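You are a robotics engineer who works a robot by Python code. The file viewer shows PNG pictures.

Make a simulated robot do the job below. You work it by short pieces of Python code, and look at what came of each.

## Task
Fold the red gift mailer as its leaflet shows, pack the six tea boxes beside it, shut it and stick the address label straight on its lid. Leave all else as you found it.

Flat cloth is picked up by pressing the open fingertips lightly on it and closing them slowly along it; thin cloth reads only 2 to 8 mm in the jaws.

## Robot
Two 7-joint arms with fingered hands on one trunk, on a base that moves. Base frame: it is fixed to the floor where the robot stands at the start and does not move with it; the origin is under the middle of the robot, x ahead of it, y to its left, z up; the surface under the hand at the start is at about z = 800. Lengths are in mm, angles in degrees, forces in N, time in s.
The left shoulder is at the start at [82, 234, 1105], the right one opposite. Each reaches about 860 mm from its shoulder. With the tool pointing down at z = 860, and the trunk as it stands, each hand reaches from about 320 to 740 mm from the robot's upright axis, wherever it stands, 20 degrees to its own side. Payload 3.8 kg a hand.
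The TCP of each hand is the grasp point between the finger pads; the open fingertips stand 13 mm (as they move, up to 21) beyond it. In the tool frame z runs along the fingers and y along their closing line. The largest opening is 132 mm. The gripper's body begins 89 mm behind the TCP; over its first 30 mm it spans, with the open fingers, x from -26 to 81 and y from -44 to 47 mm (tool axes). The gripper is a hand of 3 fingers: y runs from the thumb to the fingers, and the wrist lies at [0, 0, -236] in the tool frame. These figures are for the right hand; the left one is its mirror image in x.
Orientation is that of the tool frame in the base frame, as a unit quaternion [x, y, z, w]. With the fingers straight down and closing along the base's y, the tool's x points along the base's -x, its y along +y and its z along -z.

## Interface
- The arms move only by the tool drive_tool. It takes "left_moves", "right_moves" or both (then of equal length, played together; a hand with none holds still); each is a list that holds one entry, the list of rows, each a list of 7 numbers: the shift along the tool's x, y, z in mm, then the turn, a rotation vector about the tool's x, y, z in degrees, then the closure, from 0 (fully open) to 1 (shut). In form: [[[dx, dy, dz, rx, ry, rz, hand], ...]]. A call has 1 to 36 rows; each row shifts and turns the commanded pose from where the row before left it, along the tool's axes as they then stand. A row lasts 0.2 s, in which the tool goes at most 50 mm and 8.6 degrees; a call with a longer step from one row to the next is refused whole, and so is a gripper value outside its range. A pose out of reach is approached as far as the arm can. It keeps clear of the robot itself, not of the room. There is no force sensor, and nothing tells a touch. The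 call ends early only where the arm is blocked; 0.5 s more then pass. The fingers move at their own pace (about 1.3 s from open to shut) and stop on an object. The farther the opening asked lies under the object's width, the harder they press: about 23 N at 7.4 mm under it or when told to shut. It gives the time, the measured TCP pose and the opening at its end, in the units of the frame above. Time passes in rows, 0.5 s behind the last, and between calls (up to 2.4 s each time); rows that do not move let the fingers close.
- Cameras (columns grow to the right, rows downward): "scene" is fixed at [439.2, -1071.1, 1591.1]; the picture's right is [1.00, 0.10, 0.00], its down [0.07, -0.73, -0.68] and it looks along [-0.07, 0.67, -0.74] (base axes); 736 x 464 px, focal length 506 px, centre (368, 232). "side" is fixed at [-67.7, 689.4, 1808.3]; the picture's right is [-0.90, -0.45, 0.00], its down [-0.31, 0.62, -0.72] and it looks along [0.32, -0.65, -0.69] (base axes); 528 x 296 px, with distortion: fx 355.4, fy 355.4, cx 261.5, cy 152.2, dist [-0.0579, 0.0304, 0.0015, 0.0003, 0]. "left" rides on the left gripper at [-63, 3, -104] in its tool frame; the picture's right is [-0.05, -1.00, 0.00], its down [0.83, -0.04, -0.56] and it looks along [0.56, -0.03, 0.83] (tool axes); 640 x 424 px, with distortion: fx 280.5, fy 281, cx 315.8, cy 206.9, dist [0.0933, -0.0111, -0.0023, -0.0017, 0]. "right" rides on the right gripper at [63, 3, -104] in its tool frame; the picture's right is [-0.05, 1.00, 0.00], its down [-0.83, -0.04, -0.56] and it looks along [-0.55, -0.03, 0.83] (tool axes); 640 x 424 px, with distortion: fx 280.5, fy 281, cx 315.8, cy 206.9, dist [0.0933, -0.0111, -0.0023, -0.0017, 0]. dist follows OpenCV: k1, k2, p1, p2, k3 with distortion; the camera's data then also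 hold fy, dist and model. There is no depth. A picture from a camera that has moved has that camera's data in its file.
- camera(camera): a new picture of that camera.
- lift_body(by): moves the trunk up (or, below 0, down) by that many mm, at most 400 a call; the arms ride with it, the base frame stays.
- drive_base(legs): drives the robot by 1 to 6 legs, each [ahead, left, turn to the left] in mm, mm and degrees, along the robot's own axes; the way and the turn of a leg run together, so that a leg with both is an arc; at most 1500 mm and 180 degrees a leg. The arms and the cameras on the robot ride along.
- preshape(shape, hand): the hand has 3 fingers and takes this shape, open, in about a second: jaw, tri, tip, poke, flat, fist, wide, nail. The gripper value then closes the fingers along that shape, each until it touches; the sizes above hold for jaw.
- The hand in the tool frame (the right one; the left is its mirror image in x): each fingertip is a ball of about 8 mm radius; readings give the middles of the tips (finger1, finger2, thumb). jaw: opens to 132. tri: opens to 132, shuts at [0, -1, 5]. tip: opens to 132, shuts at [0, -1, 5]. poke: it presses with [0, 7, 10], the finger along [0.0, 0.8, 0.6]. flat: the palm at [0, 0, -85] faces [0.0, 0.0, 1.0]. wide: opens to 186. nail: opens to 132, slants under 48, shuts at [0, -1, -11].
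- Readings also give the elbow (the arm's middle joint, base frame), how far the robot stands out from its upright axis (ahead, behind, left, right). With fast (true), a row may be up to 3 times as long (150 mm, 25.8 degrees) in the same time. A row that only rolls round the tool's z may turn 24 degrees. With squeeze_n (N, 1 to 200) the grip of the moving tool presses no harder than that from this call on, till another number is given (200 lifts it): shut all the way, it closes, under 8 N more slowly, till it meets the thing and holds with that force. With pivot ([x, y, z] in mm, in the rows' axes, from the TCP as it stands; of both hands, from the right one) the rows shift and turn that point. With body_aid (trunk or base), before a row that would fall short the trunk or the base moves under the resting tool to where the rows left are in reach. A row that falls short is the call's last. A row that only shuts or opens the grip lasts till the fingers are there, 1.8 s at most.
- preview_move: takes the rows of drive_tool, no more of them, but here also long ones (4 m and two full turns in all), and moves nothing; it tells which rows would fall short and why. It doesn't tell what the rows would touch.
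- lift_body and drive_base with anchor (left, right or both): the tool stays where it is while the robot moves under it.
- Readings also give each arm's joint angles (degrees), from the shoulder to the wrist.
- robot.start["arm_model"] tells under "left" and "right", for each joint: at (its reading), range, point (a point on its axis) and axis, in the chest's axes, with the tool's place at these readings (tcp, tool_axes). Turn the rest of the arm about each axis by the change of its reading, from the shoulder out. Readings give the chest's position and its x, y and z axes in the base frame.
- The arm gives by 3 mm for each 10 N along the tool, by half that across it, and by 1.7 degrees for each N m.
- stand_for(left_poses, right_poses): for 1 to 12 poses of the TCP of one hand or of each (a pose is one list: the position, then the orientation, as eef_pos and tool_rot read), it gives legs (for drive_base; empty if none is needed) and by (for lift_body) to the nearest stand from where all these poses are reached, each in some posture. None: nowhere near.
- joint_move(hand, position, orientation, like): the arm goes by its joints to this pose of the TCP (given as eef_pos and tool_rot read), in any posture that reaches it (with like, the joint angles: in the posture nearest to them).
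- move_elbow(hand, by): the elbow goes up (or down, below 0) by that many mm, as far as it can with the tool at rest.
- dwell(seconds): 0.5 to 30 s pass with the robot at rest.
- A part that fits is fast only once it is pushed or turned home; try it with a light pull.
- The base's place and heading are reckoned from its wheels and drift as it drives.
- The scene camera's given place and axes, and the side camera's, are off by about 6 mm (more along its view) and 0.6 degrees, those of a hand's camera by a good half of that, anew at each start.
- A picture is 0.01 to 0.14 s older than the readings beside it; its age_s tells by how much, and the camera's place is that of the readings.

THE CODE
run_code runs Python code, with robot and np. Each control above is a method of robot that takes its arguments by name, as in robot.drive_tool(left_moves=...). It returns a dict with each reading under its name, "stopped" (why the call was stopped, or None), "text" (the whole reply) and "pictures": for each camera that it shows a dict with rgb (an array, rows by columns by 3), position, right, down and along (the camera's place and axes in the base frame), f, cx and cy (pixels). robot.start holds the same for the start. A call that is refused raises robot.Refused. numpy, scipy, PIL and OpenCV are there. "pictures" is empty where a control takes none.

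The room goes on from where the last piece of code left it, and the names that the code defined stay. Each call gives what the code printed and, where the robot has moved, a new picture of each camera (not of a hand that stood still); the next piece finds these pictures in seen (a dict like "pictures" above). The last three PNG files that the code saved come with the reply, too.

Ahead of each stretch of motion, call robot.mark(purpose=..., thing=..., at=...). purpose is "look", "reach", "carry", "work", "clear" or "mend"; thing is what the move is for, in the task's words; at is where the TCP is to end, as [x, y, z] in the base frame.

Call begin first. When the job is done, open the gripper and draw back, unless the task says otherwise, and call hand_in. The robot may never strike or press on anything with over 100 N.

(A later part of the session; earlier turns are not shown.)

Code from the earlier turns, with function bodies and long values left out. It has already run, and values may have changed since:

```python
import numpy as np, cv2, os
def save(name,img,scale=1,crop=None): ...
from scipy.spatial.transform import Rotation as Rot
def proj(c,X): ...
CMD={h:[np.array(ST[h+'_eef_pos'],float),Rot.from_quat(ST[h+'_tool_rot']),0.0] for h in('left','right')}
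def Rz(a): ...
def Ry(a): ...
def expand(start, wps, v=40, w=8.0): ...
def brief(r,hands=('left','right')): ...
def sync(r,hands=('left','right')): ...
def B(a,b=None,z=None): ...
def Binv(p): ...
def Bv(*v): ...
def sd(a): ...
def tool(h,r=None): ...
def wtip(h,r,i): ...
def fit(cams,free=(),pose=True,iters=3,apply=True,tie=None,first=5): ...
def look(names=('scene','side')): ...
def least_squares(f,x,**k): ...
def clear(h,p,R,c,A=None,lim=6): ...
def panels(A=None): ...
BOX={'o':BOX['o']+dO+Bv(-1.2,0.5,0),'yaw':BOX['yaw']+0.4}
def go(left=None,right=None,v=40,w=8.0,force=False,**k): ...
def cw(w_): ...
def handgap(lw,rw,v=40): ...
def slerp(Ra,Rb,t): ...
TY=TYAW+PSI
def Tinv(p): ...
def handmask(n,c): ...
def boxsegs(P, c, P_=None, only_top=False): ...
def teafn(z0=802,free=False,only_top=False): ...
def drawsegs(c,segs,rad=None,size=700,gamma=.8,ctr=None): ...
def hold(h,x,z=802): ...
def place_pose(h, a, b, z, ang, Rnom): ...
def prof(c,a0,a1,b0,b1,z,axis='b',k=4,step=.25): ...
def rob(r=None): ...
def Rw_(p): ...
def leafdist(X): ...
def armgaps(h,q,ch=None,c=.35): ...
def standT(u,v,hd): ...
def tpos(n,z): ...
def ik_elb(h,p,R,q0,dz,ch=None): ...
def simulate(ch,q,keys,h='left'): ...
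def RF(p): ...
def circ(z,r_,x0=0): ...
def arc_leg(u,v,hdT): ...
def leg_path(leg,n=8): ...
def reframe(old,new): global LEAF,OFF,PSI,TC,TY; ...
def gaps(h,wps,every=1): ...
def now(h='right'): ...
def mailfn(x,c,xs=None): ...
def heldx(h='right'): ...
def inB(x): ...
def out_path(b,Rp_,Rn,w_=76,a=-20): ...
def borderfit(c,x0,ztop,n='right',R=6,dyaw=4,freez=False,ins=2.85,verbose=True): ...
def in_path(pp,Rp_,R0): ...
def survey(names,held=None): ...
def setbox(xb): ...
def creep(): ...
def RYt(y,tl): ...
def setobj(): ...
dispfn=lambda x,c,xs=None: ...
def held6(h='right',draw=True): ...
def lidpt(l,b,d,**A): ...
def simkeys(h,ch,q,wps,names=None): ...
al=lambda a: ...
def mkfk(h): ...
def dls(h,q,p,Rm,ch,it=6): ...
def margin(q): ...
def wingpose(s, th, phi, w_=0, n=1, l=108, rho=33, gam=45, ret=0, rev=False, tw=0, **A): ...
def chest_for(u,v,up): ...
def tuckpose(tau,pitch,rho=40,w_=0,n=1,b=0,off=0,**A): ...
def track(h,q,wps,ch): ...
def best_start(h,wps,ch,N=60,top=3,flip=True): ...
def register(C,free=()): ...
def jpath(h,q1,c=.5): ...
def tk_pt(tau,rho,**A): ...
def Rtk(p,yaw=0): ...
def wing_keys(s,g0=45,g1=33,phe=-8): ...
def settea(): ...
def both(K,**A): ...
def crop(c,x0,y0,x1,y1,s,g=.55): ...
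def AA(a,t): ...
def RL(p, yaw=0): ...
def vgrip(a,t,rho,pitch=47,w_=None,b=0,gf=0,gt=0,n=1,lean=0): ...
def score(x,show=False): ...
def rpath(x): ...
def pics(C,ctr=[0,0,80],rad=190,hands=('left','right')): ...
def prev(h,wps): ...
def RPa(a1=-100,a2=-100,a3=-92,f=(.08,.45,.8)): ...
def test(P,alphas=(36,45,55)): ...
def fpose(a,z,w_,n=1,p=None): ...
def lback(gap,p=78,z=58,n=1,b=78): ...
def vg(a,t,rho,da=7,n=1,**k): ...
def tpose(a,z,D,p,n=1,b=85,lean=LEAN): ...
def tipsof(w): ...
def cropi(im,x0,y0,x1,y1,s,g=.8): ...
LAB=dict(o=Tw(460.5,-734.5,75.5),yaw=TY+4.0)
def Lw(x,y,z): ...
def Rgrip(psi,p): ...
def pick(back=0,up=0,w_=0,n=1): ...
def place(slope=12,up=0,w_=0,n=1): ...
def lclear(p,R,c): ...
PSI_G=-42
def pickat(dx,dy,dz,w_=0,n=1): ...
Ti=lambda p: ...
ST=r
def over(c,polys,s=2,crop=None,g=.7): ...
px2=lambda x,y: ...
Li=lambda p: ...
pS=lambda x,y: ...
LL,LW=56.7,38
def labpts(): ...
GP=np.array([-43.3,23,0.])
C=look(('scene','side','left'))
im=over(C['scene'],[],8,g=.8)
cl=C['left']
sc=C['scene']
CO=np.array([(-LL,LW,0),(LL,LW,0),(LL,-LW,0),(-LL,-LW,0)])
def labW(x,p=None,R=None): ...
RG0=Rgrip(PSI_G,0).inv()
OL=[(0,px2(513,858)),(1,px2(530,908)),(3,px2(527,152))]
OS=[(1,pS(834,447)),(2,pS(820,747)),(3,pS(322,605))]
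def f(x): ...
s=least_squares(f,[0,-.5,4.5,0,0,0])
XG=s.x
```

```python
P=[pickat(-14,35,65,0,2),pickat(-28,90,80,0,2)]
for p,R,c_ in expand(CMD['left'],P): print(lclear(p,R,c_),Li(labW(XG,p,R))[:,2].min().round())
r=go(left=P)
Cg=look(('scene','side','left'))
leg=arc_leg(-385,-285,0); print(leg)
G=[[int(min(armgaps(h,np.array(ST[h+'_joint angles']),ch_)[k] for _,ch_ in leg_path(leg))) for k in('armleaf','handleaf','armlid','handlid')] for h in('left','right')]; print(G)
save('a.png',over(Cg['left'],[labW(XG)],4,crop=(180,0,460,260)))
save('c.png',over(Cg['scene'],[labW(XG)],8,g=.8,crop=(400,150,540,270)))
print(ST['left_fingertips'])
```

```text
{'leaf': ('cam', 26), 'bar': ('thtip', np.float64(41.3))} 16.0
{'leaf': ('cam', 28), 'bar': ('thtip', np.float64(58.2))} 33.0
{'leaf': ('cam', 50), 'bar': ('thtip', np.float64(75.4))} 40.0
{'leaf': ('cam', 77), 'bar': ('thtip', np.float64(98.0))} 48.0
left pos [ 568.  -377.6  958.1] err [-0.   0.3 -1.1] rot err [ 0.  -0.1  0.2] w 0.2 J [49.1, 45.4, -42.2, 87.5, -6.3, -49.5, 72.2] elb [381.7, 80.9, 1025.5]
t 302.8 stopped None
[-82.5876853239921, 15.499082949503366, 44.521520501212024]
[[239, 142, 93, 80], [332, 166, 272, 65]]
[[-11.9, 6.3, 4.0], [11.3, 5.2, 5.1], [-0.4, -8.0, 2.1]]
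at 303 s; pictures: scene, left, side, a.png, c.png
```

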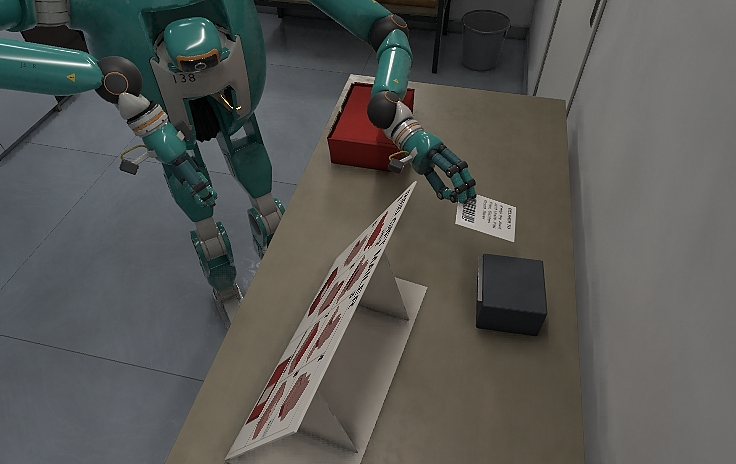

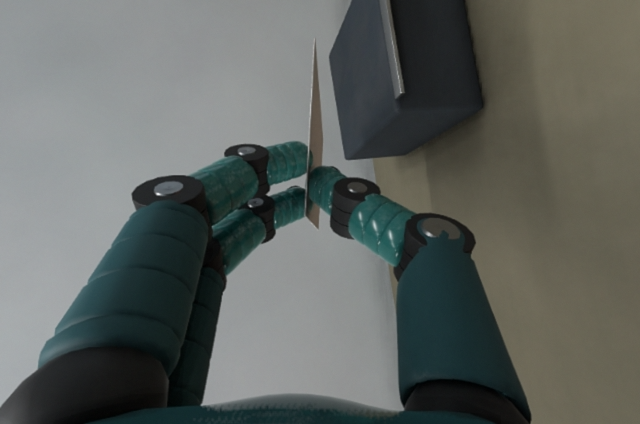

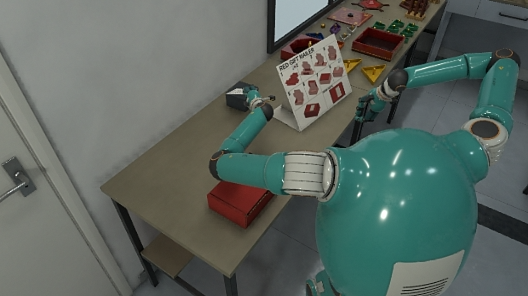

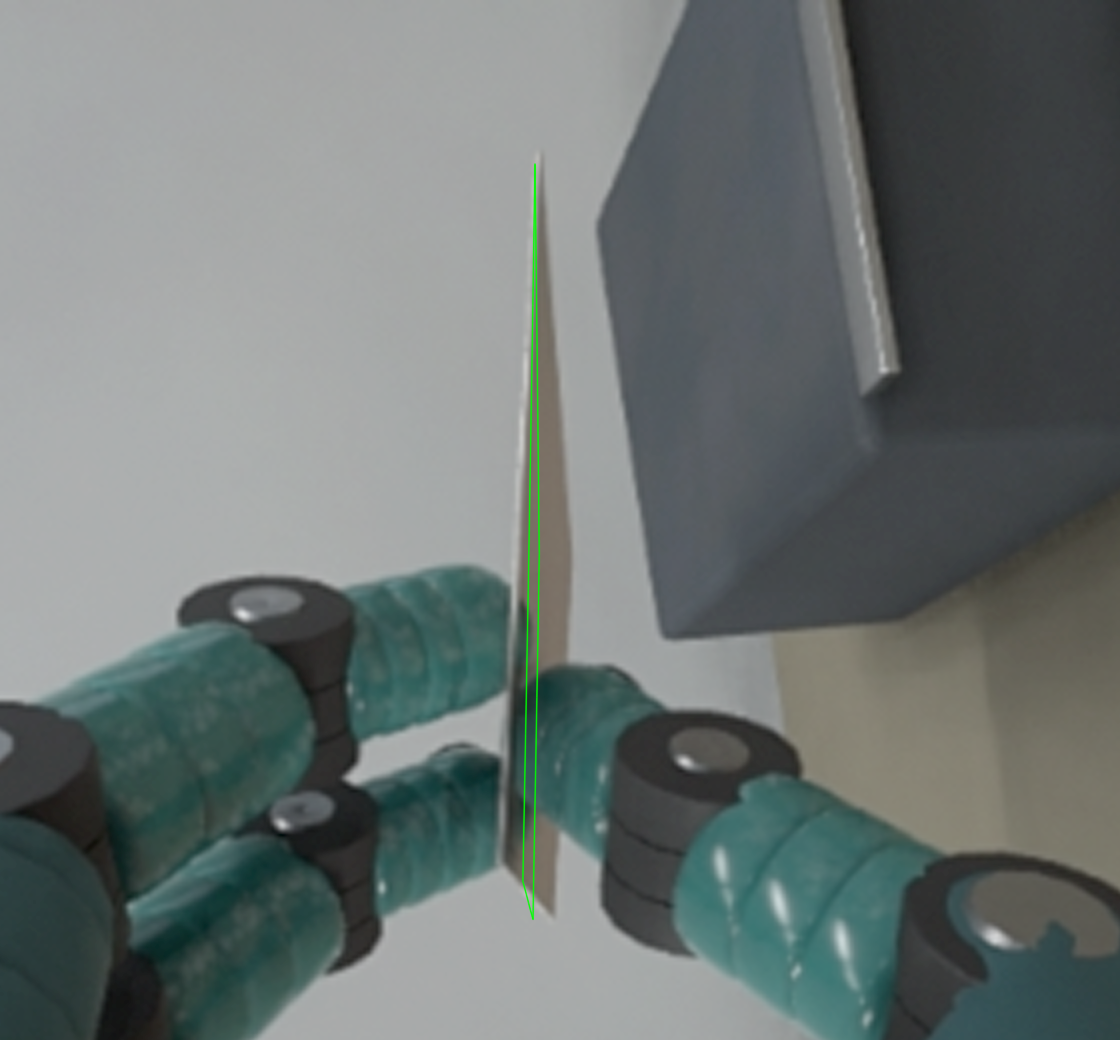

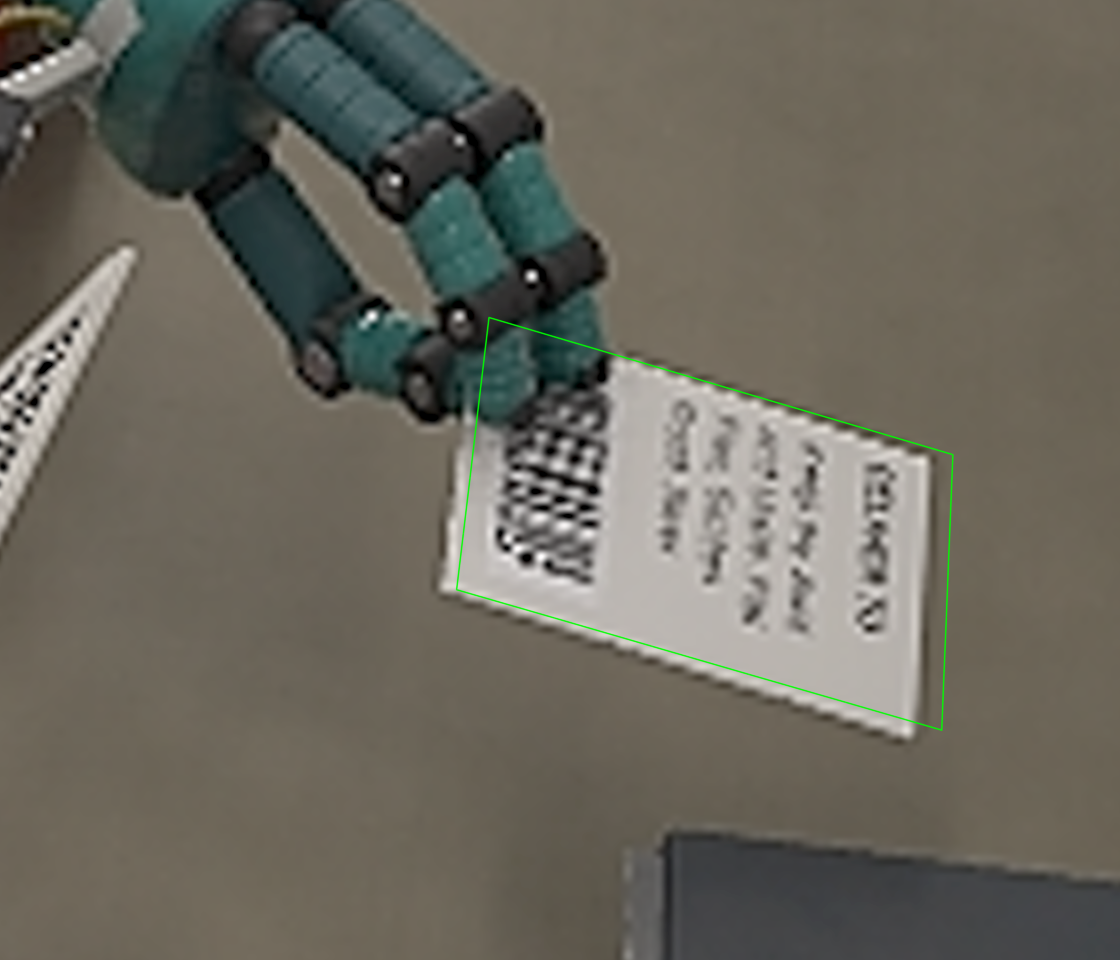

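```python
r=robot.drive_base(legs=[leg]); ST=r; sync(r); print(r['stopped'],r['robot x, y, heading'],Tinv(rob()[0]).round(),rob()[1]-TY)
brief(r)
C=look(('scene','side','left','right'))
def dots(im,c,s,off=(0,0)):
    for h in('left','right'):
        for i in range(3):
            u=proj(c,wtip(h,ST,i)); cv2.circle(im,tuple(int(t) for t in (u+.5-off)*s),4,(255,255,0),-1)
    return im
bx=[B(panels()[k]) for k in('lid','pL','pR','sR')]
save('a.png',dots(over(C['scene'],bx+[labW(XG)],5,g=.8,crop=(290,0,530,190)),C['scene'],5,(290,0)))
save('b.png',over(C['right'],bx,3,crop=(150,0,500,330)))
save('c.png',over(C['left'],[labW(XG)],4,crop=(180,0,460,260)))
```

```text
None [-156.4, 38.9, -6.6] [-386. -292. -802.] -0.32152050121202524
left pos [579.1 235.1 959.5] err [0. 0. 0.] rot err [0. 0. 0.] w 0.2 J [49.1, 45.5, -42.2, 87.7, -6.3, -49.6, 72.2] elb [129.1, 436.0, 1024.6]
right pos [ 296.6 -135.1  965.8] err [0. 0. 0.] rot err [0. 0. 0.] w 5.5 J [99.9, 67.5, -94.6, 121.9, 72.2, -50.9, -98.5] elb [54.7, -429.4, 1273.8]
t 305.4 stopped None
at 305 s; pictures: scene, right, left, side, a.png, b.png, c.png
```

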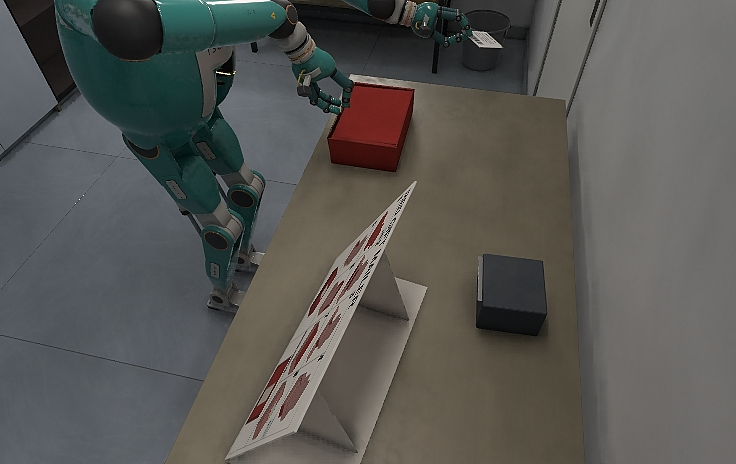

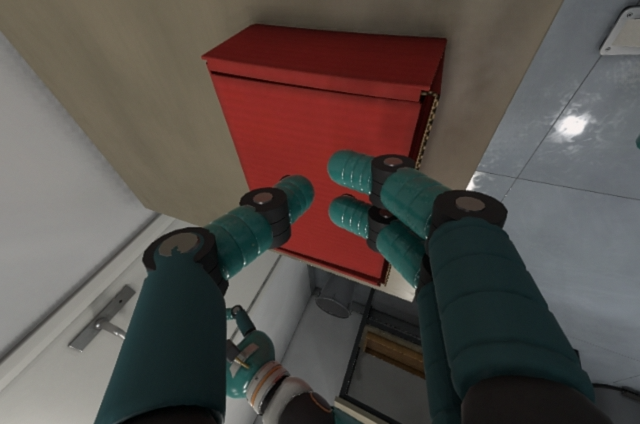

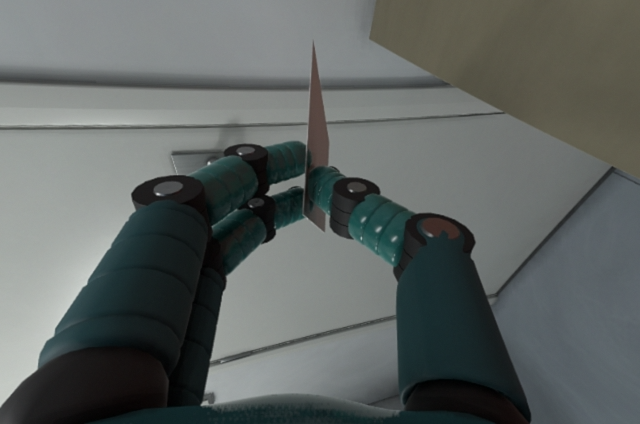

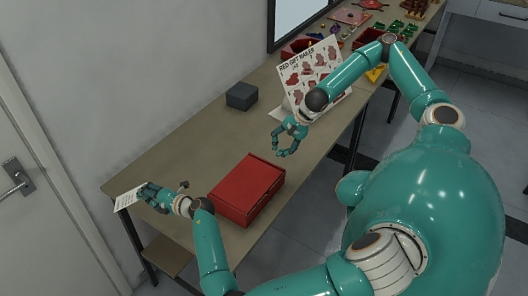

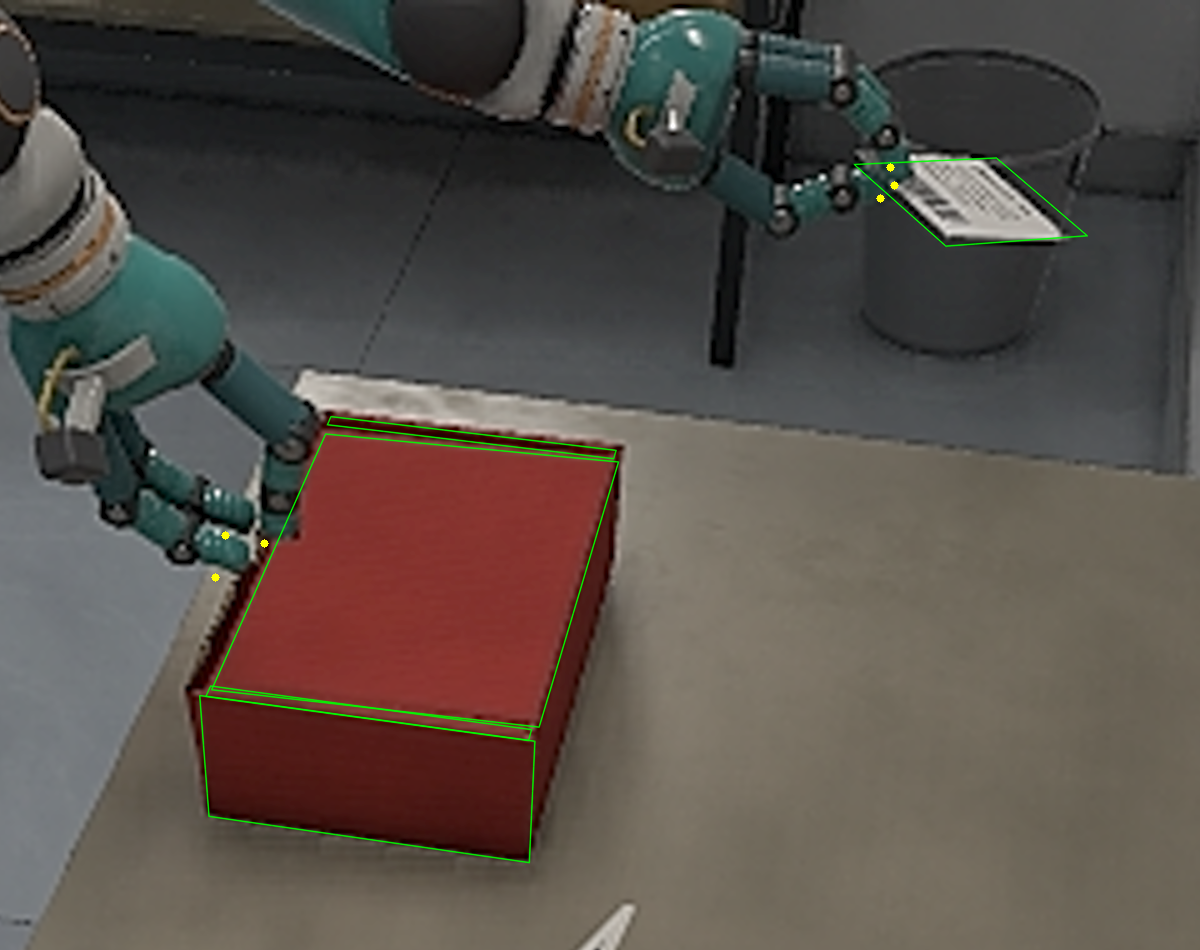

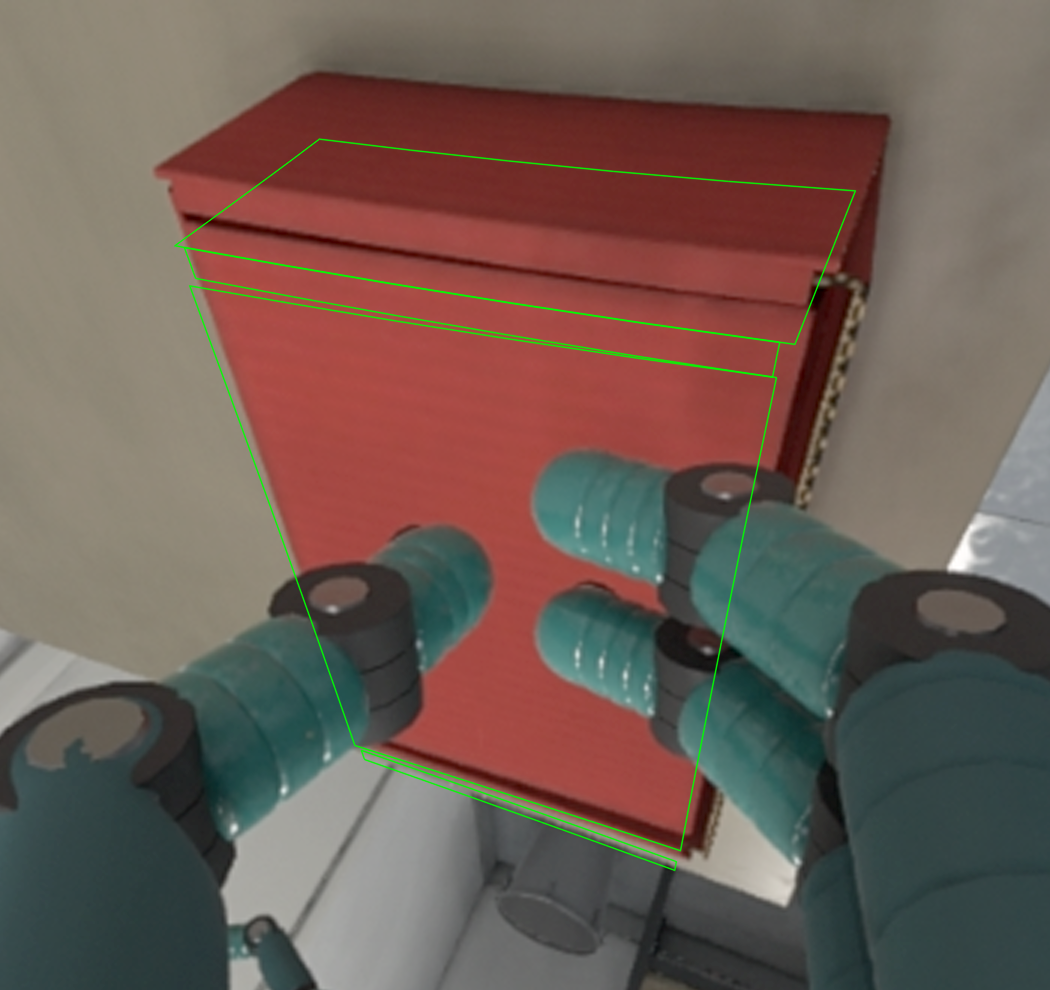

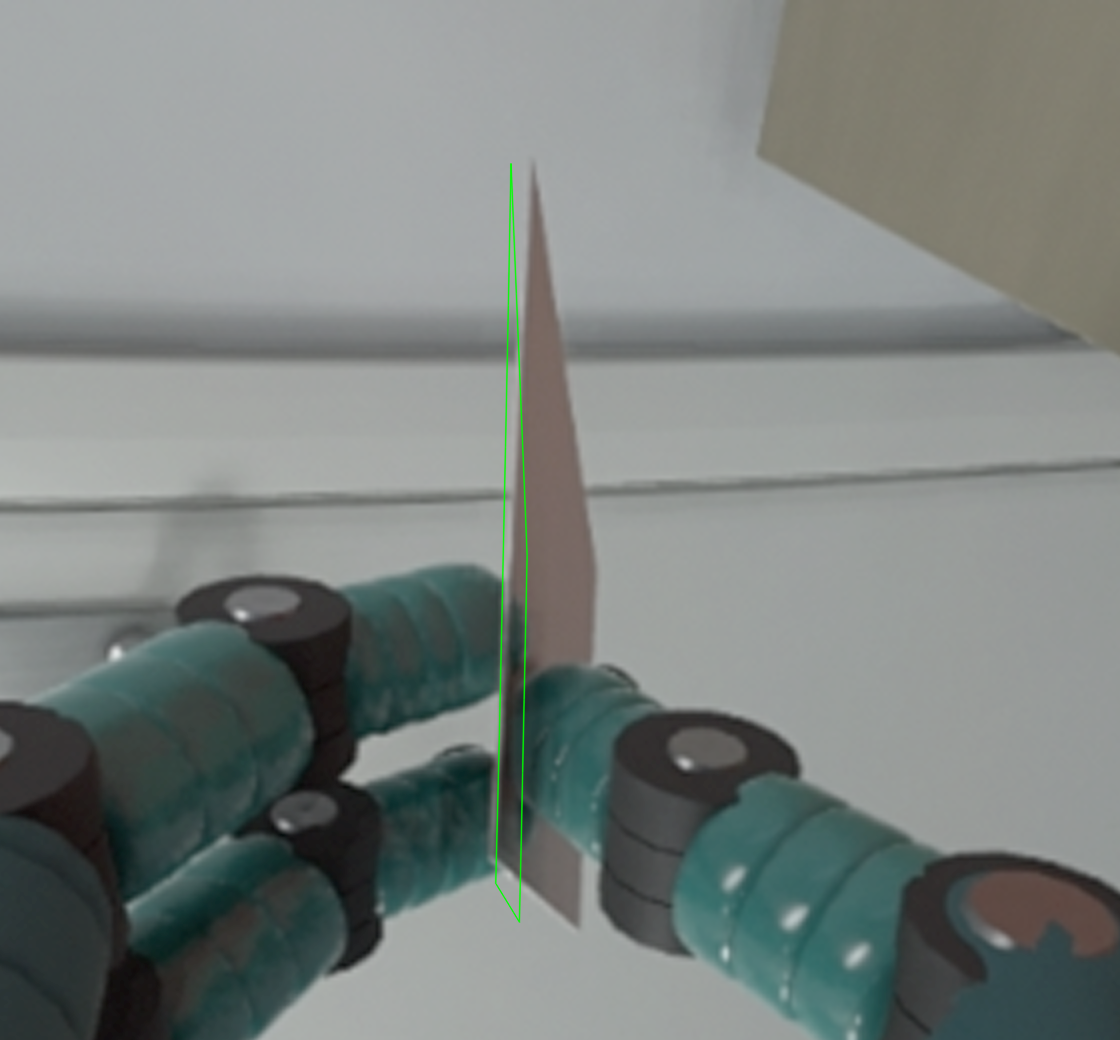

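```python
cr=C['right']; px3=lambda x,y:(150+(x+.5)/3-.5,(y+.5)/3-.5)
OB=[(px3(157,173),(79,-123.7,74.5)),(px3(840,268),(-79,-123.7,74.5)),(px3(315,73),(79,-123.5,1)),(px3(889,116),(-79.5,-123.5,1)),(px3(686,838),(-76.5,112,70.5)),(px3(708,857),(-87,119.5,73))]
def f(x): return np.ravel([proj(cr,np.r_[x[:2],802+x[3]]+Rz(x[2]).apply(p))-u for u,p in OB]+[[x[3]*.5,0]])
s=least_squares(f,[363.8,-30,-6.7,0]); print(s.x.round(1),s.fun.round(1))
P_=np.array([[-79,-122,0],[-79,122,0],[79,122,0],[79,-122,0.]])
fit({k:C[k] for k in('scene','side')})
old=B(P_); reframe(old,np.r_[s.x[:2],802]+Rz(s.x[2]).apply(P_))
C=look(('scene','side','left','right'))
cl=C['left']; pS2=lambda x,y:(290+(x+.5)/5-.5,(y+.5)/5-.5)
OL=[(0,px2(490,853)),(1,px2(580,929)),(2,px2(596,570)),(3,px2(533,158))]; OS=[(1,pS2(986,156)),(2,pS2(1062,240)),(3,pS2(950,240))]
def f(x):
    W=labW(x); return np.r_[np.ravel([(proj(cl,W[i])-u)*([1,.3] if i==2 else 1) for i,u in OL]),np.ravel([proj(C['scene'],W[i])-u+x[6:8] for i,u in OS]),(x[1]+.7)*.3,x[6:8]*.3]
s2=least_squares(f,np.r_[XG,0,0]); XG=s2.x[:6]; print(s2.x.round(1),s2.fun.round(1))
bx=[B(panels()[k]) for k in('lid','pL','pR','sR')]
save('a.png',dots(over(C['scene'],bx+[labW(XG)],5,g=.8,crop=(290,0,530,190)),C['scene'],5,(290,0)))
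save('b.png',over(C['right'],bx,3,crop=(150,0,500,330)))
save('c.png',dots(over(C['side'],bx+[labW(XG)],6,g=.8,crop=(100,120,320,250)),C['side'],6,(100,120)))
```

```text
[360.6 -27.8  -6.7  -0.2] [ 0.1 -0.  -2.1  0.3  0.3 -0.8  1.8  0.3  0.3 -0.6  0.4  0.8 -0.1  0. ]
pose [365.1 -12.8  -6. ] shift [ 0.1 -0.4  0.1] {} n {'scene': 228, 'side': 214} med 0.89
turn -0.62 shift [ -4.5 -15. ] res [[0.0, -0.0], [0.0, 0.0], [0.0, 0.0], [0.0, -0.0]]
[ 1.8  1.   6.9  7.4  0.5 -4.8 -1.  -0.2] [ 0.1 -0.  -0.5  0.1  0.3 -0.2  0.1 -0.  -1.4  0.8  1.6  0.2 -0.1 -1.
  0.5 -0.3 -0. ]
at 305 s; pictures: a.png, b.png, c.png
```

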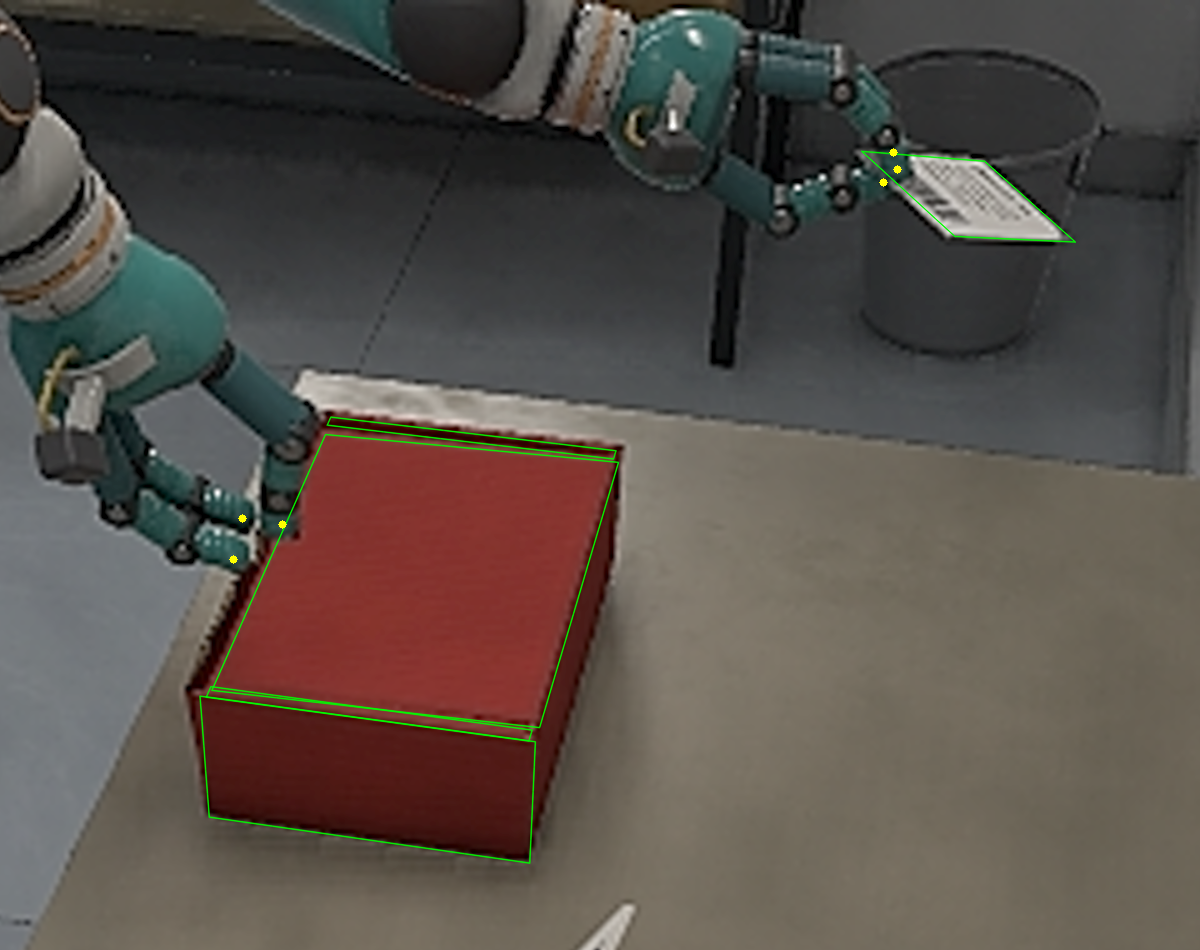

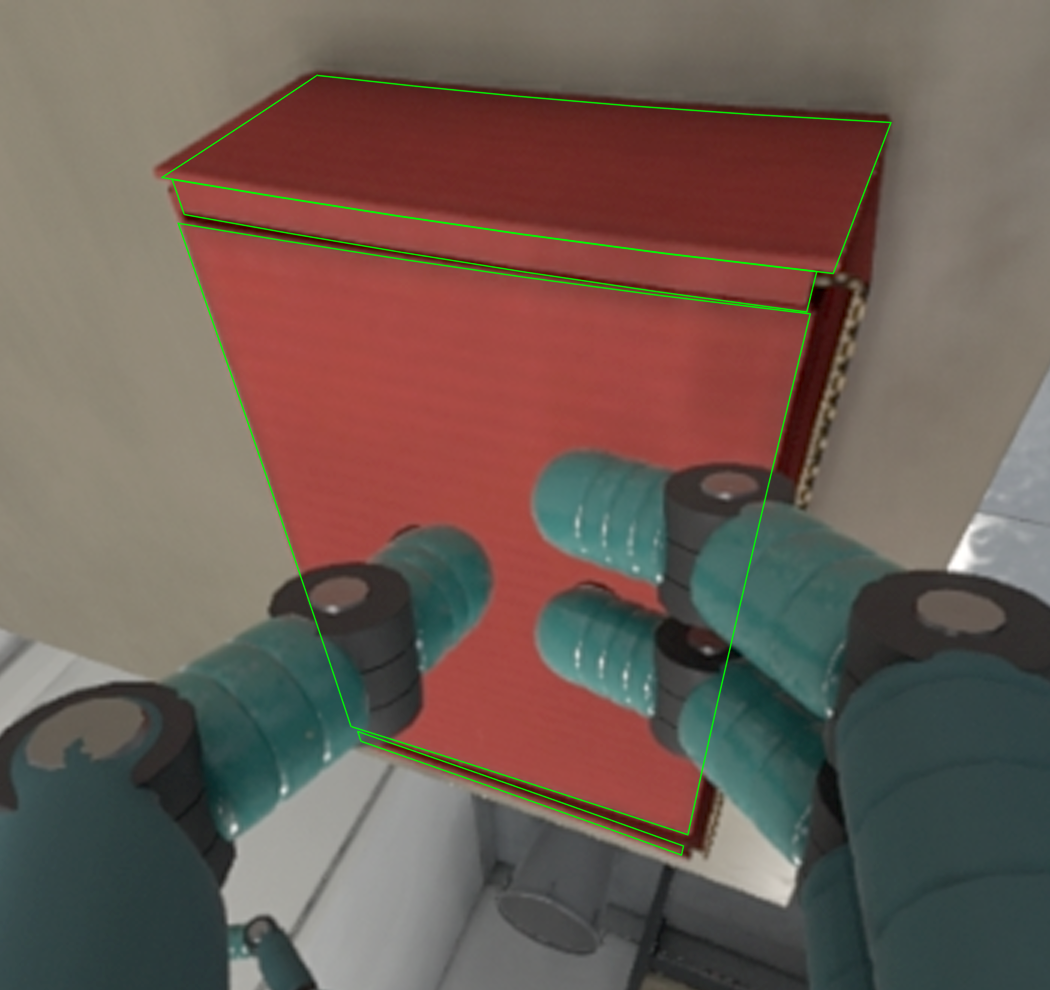

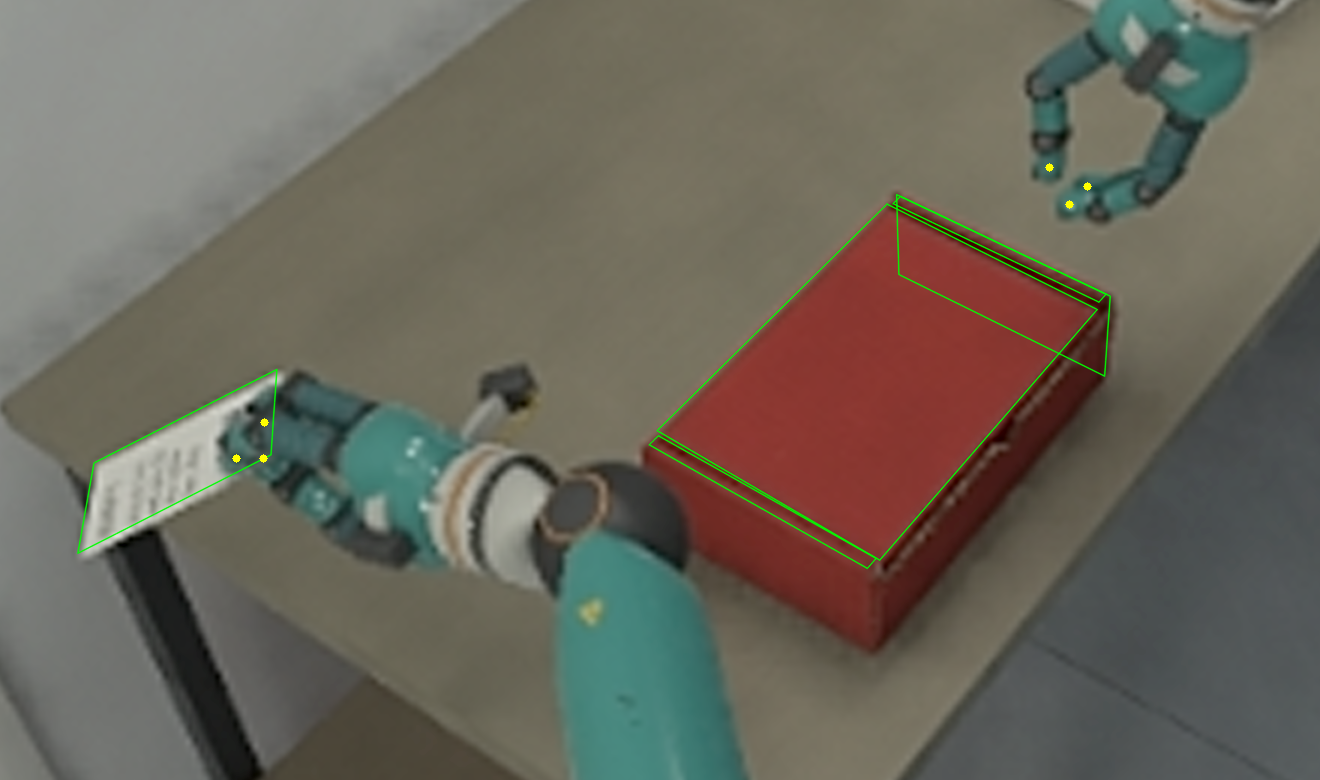

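```python
def gripR(x): return Rot.from_rotvec(np.radians(x[3:6]))*RG0
print([(gripR(XG).inv().apply(np.array(t)-XG[:3])+GP).round(1) for t in ST['left_fingertips']])
AT,BT=1.5,-18
def ztop(a): return 74.5-(79-a)*sd(1.5)
def lay(s_,x,up=0,w_=0,n=1,dyaw=0,d=(0,0)):
    Rl=Rz(BOX['yaw']+dyaw)*Ry(s_); far=B(AT+LL+d[0],BT+d[1],ztop(AT+LL)+.5+up); R=Rl*gripR(x).inv()
    return (far+Rl.apply(GP-[LL,0,0])-R.apply(x[:3]),R,cw(w_),n)
A0=AA(-1.5,88)
for s_,rx in((26,7.4),(24,7.4),(22,2),(20,-3),(18,-6),(16,-12),(15,-14)):
    x=XG.copy(); x[3]=rx; w=lay(s_,x); zt=(Rz(-BOX['yaw'])*w[1]).apply([0,0,1])
    print(s_,rx,'tcp',Binv(w[0]).round(),'pitch',round(np.degrees(np.arcsin(-zt[2]))),'yaw',round(np.degrees(np.arctan2(zt[1],zt[0]))),clear('left',*w[:3],A0,lim=20))
```

```text
[array([-54.8,  14.1,   4.6]), array([-38.9,  32.3,   4.3]), array([-46. ,  23.4,  -8.6])]
26 7.4 tcp [-38.   8. 119.] pitch 12 yaw -44 {'front': 'thp 11', 'lid': 'thp 14', 'tuck': 'thp 14'}
24 7.4 tcp [-40.   8. 116.] pitch 10 yaw -43 {'front': 'thp 6', 'lid': 'thp 10', 'tuck': 'thp 10'}
22 2 tcp [-41.   8. 113.] pitch 14 yaw -44 {'front': 'thp 6', 'lid': 'thp 11', 'tuck': 'thp 11'}
20 -3 tcp [-42.   8. 110.] pitch 18 yaw -45 {'front': 'thp 6', 'lid': 'thp 11', 'tuck': 'thp 11'}
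18 -6 tcp [-43.   8. 107.] pitch 19 yaw -45 {'front': 'thp 4', 'lid': 'thp 10', 'tuck': 'thp 10'}
16 -12 tcp [-44.   8. 104.] pitch 24 yaw -46 {'front': 'thp 6', 'lid': 'thm 11', 'tuck': 'thm 11'}
15 -14 tcp [-44.   8. 102.] pitch 25 yaw -46 {'front': 'thp 6', 'lid': 'thm 11', 'tuck': 'thm 11'}
at 305 s; pictures: none, as the robot has not moved
```

```python
RPIN=Rtk(68)
def pin(a,b,z,n=1,R=None,w_=5): 
    R=R or RPIN; return (B(a,b,z)-R.apply([0,w_/2+8,4.8]),R,cw(w_),n)
XG[3]=8
w1=lay(26,XG,14); p0,R0=CMD['left'][:2]
lw=[(B(60,130,172),slerp(R0,w1[1],.5),1,5),(w1[0]+Bv(8,14,18),slerp(R0,w1[1],.93),1,4),w1[:3]+(2,)]
rw=[pin(45,-75,135,8)]
for i,(p,R,c_) in enumerate(expand(CMD['left'],lw)): print(i,Binv(labW(XG,p,R))[:,2].min().round(),clear('left',p,R,c_,A0,15),end='; ')
print(); print(handgap(lw,rw)); prev('left',lw+[lay(17,np.r_[XG[:3],-9,XG[4:]])]); prev('right',rw+[pin(52,-18,84)]); gaps('left',lw)
```

```text
0 110.0 {}; 1 113.0 {}; 2 116.0 {}; 3 119.0 {}; 4 122.0 {}; 5 117.0 {}; 6 113.0 {}; 7 109.0 {}; 8 105.0 {}; 9 97.0 {}; 10 88.0 {}; 
[279. 241. 209. 176. 143. 127. 113.  81.  62.  60.  61.]
13 every row is in reach
10 every row is in reach
{'armleaf': (595, 10), 'handleaf': (419, 10), 'armlid': (130, 10), 'handlid': (28, 10)} end [ 36.  43. -53. 118.  -8. -30.  70.] elb [-202.  149.  170.]
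at 305 s; pictures: scene, side
```

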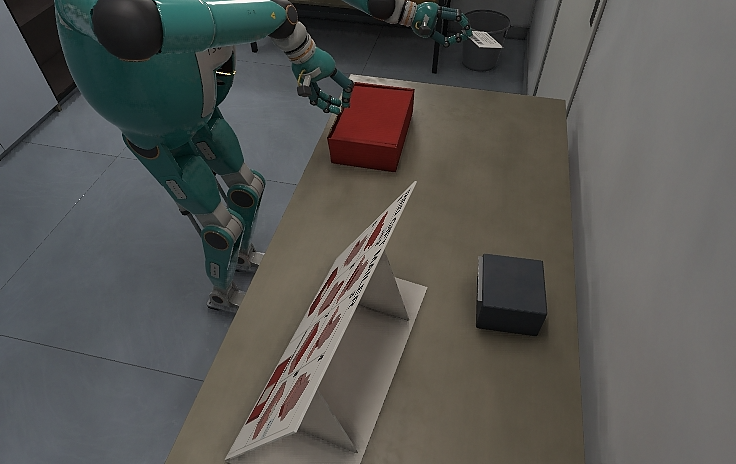

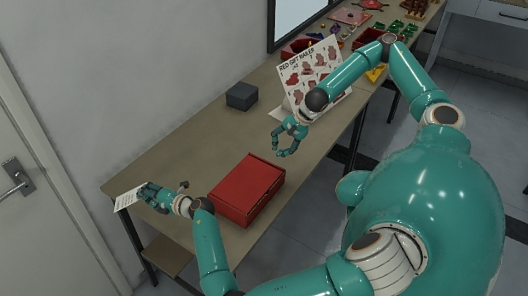

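```python
rw=[pin(10,-85,160,5),pin(52,-16,130,6)]
print(handgap(lw,rw))
robot.mark(purpose='carry',thing='address label',at=[float(x) for x in lay(26,XG)[0]])
r=go(left=lw,right=rw)
C=look(('scene','side','left','right'))
tgt=B(np.array([(AT+x,BT+y,ztop(AT+x)) for x,y,_ in CO]))
save('a.png',dots(over(C['scene'],[bx[0],labW(XG)],8,g=.8,crop=(310,60,440,180)),C['scene'],8,(310,60)))
save('b.png',over(C['right'],[bx[0],labW(XG)],2.5,crop=(80,0,600,330)))
save('c.png',over(C['left'],[bx[0],labW(XG)],4,crop=(180,0,460,260)))
print(ST['left_fingertips'])
```

```text
[277. 238. 204. 167. 133. 115.  95.  57.  30.  30.  32.]
left pos [326.4 -16.  934.9] err [ 2.6 -0.8 -0.1] rot err [0.1 0.  0.1] w 0.2 J [35.9, 42.8, -52.2, 118.2, -6.4, -29.4, 68.3] elb [71.3, 442.5, 968.7]
right pos [417.2 -49.7 939.3] err [-1.1  1.  -1.1] rot err [ 0.  -0.1 -0.2] w 5.5 J [103.9, 33.3, -95.7, 81.0, 81.5, -63.9, -105.9] elb [156.8, -265.9, 1247.9]
t 308.6 stopped None
[[-12.0, 7.1, 5.1], [12.0, 4.8, 4.4], [-0.4, -7.0, 3.5]]
at 309 s; pictures: scene, right, left, side, a.png, b.png, c.png
```

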